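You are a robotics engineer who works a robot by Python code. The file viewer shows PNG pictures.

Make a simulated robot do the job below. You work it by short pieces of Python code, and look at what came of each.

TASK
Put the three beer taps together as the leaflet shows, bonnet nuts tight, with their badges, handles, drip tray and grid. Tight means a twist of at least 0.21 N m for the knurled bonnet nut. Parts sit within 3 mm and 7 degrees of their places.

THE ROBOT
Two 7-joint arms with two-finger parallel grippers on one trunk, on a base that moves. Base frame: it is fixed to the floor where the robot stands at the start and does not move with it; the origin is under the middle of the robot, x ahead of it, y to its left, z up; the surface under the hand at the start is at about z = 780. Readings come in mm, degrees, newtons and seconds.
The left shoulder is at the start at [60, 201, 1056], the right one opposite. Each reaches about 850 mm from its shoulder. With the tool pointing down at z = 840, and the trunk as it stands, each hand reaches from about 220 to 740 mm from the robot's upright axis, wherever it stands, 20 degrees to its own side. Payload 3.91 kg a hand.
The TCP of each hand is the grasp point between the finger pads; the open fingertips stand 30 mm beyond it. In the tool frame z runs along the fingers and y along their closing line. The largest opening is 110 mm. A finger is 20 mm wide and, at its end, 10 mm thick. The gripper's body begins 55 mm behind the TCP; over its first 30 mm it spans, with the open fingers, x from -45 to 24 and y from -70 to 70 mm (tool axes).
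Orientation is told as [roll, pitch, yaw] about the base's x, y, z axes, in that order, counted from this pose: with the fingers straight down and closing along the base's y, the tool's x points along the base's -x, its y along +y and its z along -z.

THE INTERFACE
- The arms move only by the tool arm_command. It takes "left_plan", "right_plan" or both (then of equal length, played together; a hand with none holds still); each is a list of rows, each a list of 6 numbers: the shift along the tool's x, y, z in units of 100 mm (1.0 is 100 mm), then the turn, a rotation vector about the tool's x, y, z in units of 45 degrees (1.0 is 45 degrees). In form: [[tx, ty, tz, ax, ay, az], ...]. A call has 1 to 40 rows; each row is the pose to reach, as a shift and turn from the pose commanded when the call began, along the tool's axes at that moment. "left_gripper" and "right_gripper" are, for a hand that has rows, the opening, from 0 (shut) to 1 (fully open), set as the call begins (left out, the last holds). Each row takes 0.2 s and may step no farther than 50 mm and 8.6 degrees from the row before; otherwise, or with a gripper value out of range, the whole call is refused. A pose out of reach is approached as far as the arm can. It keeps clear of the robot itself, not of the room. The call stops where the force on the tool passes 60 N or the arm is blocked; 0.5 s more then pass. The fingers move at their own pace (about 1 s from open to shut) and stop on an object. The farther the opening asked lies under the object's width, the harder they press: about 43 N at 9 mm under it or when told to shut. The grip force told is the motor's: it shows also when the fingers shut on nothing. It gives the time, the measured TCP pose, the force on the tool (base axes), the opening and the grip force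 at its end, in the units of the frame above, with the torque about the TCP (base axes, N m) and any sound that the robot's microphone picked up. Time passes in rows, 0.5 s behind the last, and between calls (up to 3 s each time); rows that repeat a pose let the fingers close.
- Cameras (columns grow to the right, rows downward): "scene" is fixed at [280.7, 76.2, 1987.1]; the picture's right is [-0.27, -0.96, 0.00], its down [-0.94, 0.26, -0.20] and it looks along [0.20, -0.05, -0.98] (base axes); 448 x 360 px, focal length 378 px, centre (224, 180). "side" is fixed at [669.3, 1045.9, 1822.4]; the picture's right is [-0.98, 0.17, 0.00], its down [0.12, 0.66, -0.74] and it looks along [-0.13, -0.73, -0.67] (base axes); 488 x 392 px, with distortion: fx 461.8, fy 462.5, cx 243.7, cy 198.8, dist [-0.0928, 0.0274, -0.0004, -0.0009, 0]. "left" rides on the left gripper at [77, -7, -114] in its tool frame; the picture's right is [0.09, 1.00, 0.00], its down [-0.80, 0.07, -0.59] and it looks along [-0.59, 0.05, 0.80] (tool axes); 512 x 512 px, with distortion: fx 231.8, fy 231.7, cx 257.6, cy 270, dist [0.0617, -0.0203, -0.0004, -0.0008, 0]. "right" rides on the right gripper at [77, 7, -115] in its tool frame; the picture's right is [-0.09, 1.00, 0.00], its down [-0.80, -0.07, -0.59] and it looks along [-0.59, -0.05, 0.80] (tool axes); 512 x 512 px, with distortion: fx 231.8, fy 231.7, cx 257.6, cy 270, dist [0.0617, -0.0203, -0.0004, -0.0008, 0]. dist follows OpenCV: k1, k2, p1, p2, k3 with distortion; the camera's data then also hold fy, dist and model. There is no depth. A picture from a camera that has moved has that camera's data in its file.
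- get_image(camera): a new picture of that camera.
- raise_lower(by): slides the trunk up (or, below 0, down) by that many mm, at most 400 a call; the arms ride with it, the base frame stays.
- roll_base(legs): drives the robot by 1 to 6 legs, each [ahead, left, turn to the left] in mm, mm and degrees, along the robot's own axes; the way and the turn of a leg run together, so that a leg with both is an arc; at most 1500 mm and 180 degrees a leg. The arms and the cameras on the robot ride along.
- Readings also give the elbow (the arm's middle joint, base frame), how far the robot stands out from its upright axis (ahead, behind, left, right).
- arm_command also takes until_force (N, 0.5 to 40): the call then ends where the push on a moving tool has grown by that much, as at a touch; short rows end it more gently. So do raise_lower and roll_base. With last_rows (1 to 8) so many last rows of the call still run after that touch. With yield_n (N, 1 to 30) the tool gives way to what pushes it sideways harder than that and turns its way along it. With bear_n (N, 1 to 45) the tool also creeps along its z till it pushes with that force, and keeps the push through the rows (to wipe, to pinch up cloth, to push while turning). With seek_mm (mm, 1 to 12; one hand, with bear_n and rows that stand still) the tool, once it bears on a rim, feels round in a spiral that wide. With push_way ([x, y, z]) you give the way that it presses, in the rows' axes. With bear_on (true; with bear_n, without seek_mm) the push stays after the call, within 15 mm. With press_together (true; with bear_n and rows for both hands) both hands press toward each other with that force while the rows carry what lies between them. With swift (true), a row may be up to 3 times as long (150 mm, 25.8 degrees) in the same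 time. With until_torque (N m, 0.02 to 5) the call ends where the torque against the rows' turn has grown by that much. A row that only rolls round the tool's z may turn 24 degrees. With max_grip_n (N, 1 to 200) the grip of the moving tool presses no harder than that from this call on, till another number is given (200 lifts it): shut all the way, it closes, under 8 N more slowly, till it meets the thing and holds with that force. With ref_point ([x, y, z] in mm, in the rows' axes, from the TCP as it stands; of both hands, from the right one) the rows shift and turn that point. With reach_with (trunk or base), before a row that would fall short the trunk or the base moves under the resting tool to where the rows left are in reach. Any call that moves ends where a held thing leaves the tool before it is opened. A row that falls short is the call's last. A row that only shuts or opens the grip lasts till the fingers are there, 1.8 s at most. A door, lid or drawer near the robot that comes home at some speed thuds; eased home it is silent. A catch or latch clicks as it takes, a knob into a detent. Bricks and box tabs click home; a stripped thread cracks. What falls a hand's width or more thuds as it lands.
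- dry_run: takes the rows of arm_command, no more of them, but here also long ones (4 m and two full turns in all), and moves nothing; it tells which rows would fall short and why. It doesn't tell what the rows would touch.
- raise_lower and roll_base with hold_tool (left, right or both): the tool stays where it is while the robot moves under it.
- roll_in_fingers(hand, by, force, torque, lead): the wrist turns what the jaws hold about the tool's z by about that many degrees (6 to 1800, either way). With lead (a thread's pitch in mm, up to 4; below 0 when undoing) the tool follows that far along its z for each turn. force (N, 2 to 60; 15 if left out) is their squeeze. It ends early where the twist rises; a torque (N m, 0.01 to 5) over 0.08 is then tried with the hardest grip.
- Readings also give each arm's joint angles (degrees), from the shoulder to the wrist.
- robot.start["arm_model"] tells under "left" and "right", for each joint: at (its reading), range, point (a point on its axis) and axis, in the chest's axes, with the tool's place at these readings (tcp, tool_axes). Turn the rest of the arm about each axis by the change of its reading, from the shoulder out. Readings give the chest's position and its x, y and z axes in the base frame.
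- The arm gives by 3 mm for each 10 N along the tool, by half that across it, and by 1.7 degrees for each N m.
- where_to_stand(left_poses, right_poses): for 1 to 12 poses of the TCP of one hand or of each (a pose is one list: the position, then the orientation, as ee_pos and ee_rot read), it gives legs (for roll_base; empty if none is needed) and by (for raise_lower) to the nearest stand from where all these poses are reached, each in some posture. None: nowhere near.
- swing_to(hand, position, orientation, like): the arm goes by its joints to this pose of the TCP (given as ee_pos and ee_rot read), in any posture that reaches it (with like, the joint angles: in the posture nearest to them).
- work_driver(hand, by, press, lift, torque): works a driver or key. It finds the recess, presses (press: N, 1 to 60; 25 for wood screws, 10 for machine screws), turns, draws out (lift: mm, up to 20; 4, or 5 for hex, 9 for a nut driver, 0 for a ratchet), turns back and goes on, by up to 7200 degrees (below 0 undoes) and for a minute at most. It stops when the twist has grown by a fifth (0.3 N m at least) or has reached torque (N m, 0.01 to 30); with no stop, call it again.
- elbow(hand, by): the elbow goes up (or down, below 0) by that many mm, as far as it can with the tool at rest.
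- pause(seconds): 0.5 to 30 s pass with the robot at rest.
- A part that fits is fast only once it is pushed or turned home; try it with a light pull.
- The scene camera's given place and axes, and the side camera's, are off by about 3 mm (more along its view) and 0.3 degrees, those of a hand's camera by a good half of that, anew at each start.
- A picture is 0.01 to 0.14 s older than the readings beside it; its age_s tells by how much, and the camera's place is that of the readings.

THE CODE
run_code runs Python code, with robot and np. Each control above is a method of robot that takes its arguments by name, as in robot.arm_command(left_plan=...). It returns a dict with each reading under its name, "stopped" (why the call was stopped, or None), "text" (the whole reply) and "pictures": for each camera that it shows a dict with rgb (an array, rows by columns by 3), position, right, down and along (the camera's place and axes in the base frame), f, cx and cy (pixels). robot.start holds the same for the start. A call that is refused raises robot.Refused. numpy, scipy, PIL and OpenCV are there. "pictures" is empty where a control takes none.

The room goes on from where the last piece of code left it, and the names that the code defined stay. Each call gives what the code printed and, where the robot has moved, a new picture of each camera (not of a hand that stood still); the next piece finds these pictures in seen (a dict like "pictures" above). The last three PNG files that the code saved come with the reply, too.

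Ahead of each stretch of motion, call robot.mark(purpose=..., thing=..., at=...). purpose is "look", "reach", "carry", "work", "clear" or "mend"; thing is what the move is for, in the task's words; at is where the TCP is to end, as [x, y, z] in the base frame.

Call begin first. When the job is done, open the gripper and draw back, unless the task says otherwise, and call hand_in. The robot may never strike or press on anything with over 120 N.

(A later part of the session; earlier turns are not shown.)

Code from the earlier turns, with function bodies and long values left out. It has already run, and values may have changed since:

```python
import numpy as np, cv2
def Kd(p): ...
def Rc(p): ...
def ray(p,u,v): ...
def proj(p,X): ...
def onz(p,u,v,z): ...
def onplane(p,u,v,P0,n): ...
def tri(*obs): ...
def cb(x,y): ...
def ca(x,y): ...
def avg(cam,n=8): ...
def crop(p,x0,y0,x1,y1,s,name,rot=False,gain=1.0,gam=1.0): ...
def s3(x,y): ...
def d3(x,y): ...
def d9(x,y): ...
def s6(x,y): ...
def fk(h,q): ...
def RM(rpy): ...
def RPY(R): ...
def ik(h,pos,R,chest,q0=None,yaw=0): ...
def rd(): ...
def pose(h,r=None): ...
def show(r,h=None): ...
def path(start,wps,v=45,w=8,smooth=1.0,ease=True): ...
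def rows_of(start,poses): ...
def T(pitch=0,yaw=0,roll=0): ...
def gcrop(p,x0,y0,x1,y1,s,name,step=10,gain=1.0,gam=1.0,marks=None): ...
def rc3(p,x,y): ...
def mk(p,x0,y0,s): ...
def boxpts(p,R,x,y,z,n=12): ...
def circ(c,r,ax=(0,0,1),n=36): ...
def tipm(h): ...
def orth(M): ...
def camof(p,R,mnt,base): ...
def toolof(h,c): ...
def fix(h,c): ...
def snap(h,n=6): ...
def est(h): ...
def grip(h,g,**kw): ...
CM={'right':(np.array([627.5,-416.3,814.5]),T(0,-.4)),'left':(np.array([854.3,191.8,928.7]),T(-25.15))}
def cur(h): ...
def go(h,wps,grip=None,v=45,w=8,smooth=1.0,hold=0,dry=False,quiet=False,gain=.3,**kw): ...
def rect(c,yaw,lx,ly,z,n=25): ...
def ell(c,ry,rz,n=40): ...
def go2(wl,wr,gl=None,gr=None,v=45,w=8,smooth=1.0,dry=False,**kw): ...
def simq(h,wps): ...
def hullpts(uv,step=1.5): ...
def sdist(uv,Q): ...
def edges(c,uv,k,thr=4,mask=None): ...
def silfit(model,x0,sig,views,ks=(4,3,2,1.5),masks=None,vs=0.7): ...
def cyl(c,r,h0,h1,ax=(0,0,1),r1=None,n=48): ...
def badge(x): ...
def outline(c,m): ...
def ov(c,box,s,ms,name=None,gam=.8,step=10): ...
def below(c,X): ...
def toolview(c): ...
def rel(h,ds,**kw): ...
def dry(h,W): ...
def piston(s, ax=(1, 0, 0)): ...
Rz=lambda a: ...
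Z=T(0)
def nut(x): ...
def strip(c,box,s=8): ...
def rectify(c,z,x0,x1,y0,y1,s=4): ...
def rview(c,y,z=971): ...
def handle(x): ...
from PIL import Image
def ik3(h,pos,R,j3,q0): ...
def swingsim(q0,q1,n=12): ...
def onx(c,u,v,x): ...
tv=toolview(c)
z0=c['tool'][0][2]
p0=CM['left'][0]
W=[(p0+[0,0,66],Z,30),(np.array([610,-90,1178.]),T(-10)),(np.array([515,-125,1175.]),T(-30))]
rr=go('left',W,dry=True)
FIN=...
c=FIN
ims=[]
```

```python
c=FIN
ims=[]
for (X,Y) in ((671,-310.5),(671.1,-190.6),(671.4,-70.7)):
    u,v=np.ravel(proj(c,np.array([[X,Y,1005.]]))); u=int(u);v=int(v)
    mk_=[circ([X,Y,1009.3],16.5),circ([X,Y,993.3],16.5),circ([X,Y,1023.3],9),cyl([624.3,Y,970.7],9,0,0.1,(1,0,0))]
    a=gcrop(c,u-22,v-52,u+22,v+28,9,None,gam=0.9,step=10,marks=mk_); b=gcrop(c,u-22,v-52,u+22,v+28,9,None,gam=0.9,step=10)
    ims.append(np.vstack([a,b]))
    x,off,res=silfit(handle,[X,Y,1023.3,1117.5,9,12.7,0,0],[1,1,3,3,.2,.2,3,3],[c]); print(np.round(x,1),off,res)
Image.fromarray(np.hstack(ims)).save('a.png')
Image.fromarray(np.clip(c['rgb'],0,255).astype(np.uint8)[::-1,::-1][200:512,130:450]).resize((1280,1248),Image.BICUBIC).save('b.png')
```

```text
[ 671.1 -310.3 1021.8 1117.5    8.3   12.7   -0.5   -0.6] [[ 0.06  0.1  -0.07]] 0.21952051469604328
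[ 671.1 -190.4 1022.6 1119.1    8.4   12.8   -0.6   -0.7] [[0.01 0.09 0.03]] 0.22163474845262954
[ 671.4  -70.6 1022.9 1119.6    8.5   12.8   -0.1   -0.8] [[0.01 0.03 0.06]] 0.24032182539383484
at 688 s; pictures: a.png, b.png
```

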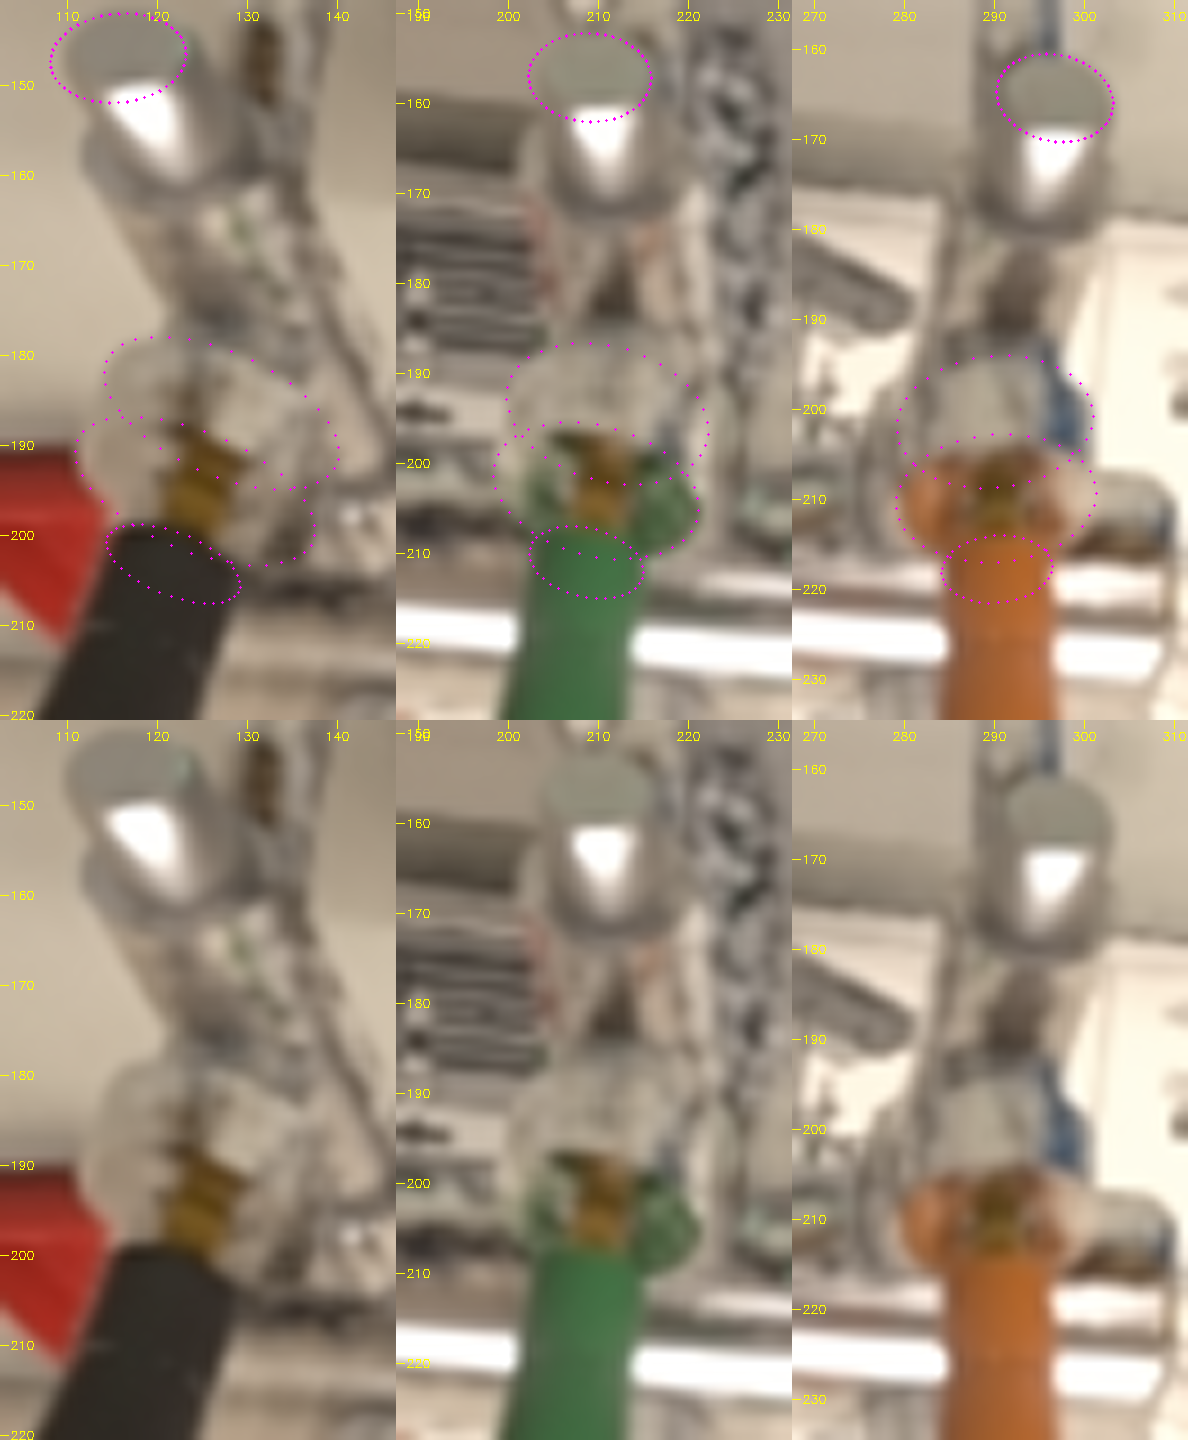

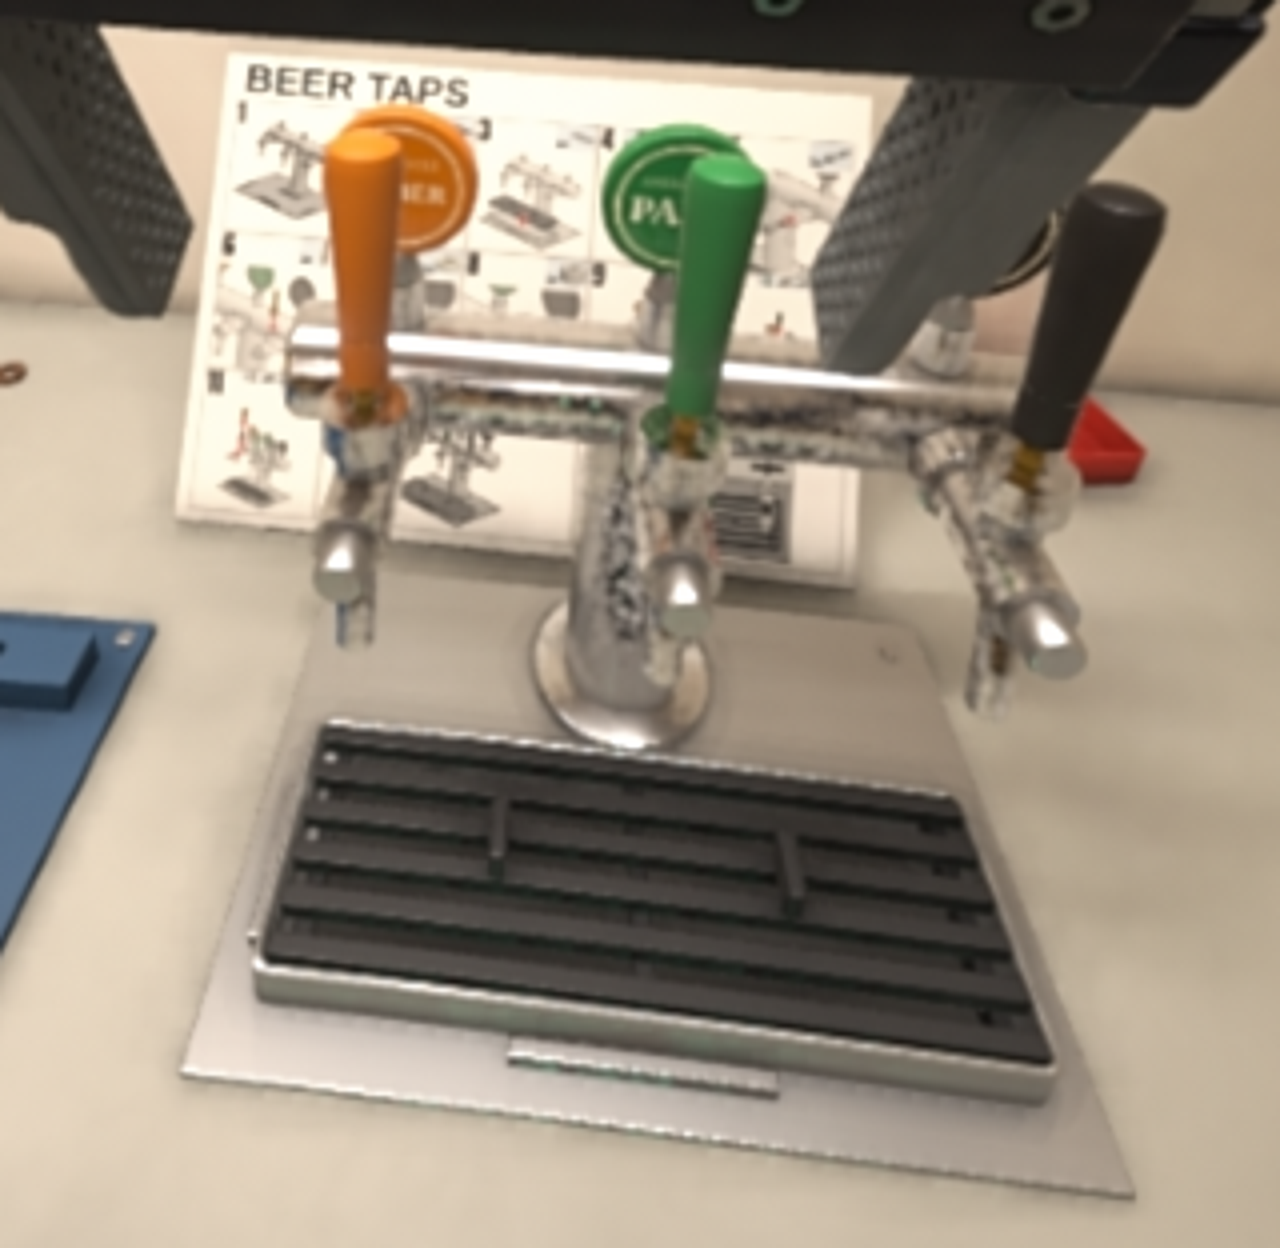

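Request:
hand_in()

```text
Handed in.
```

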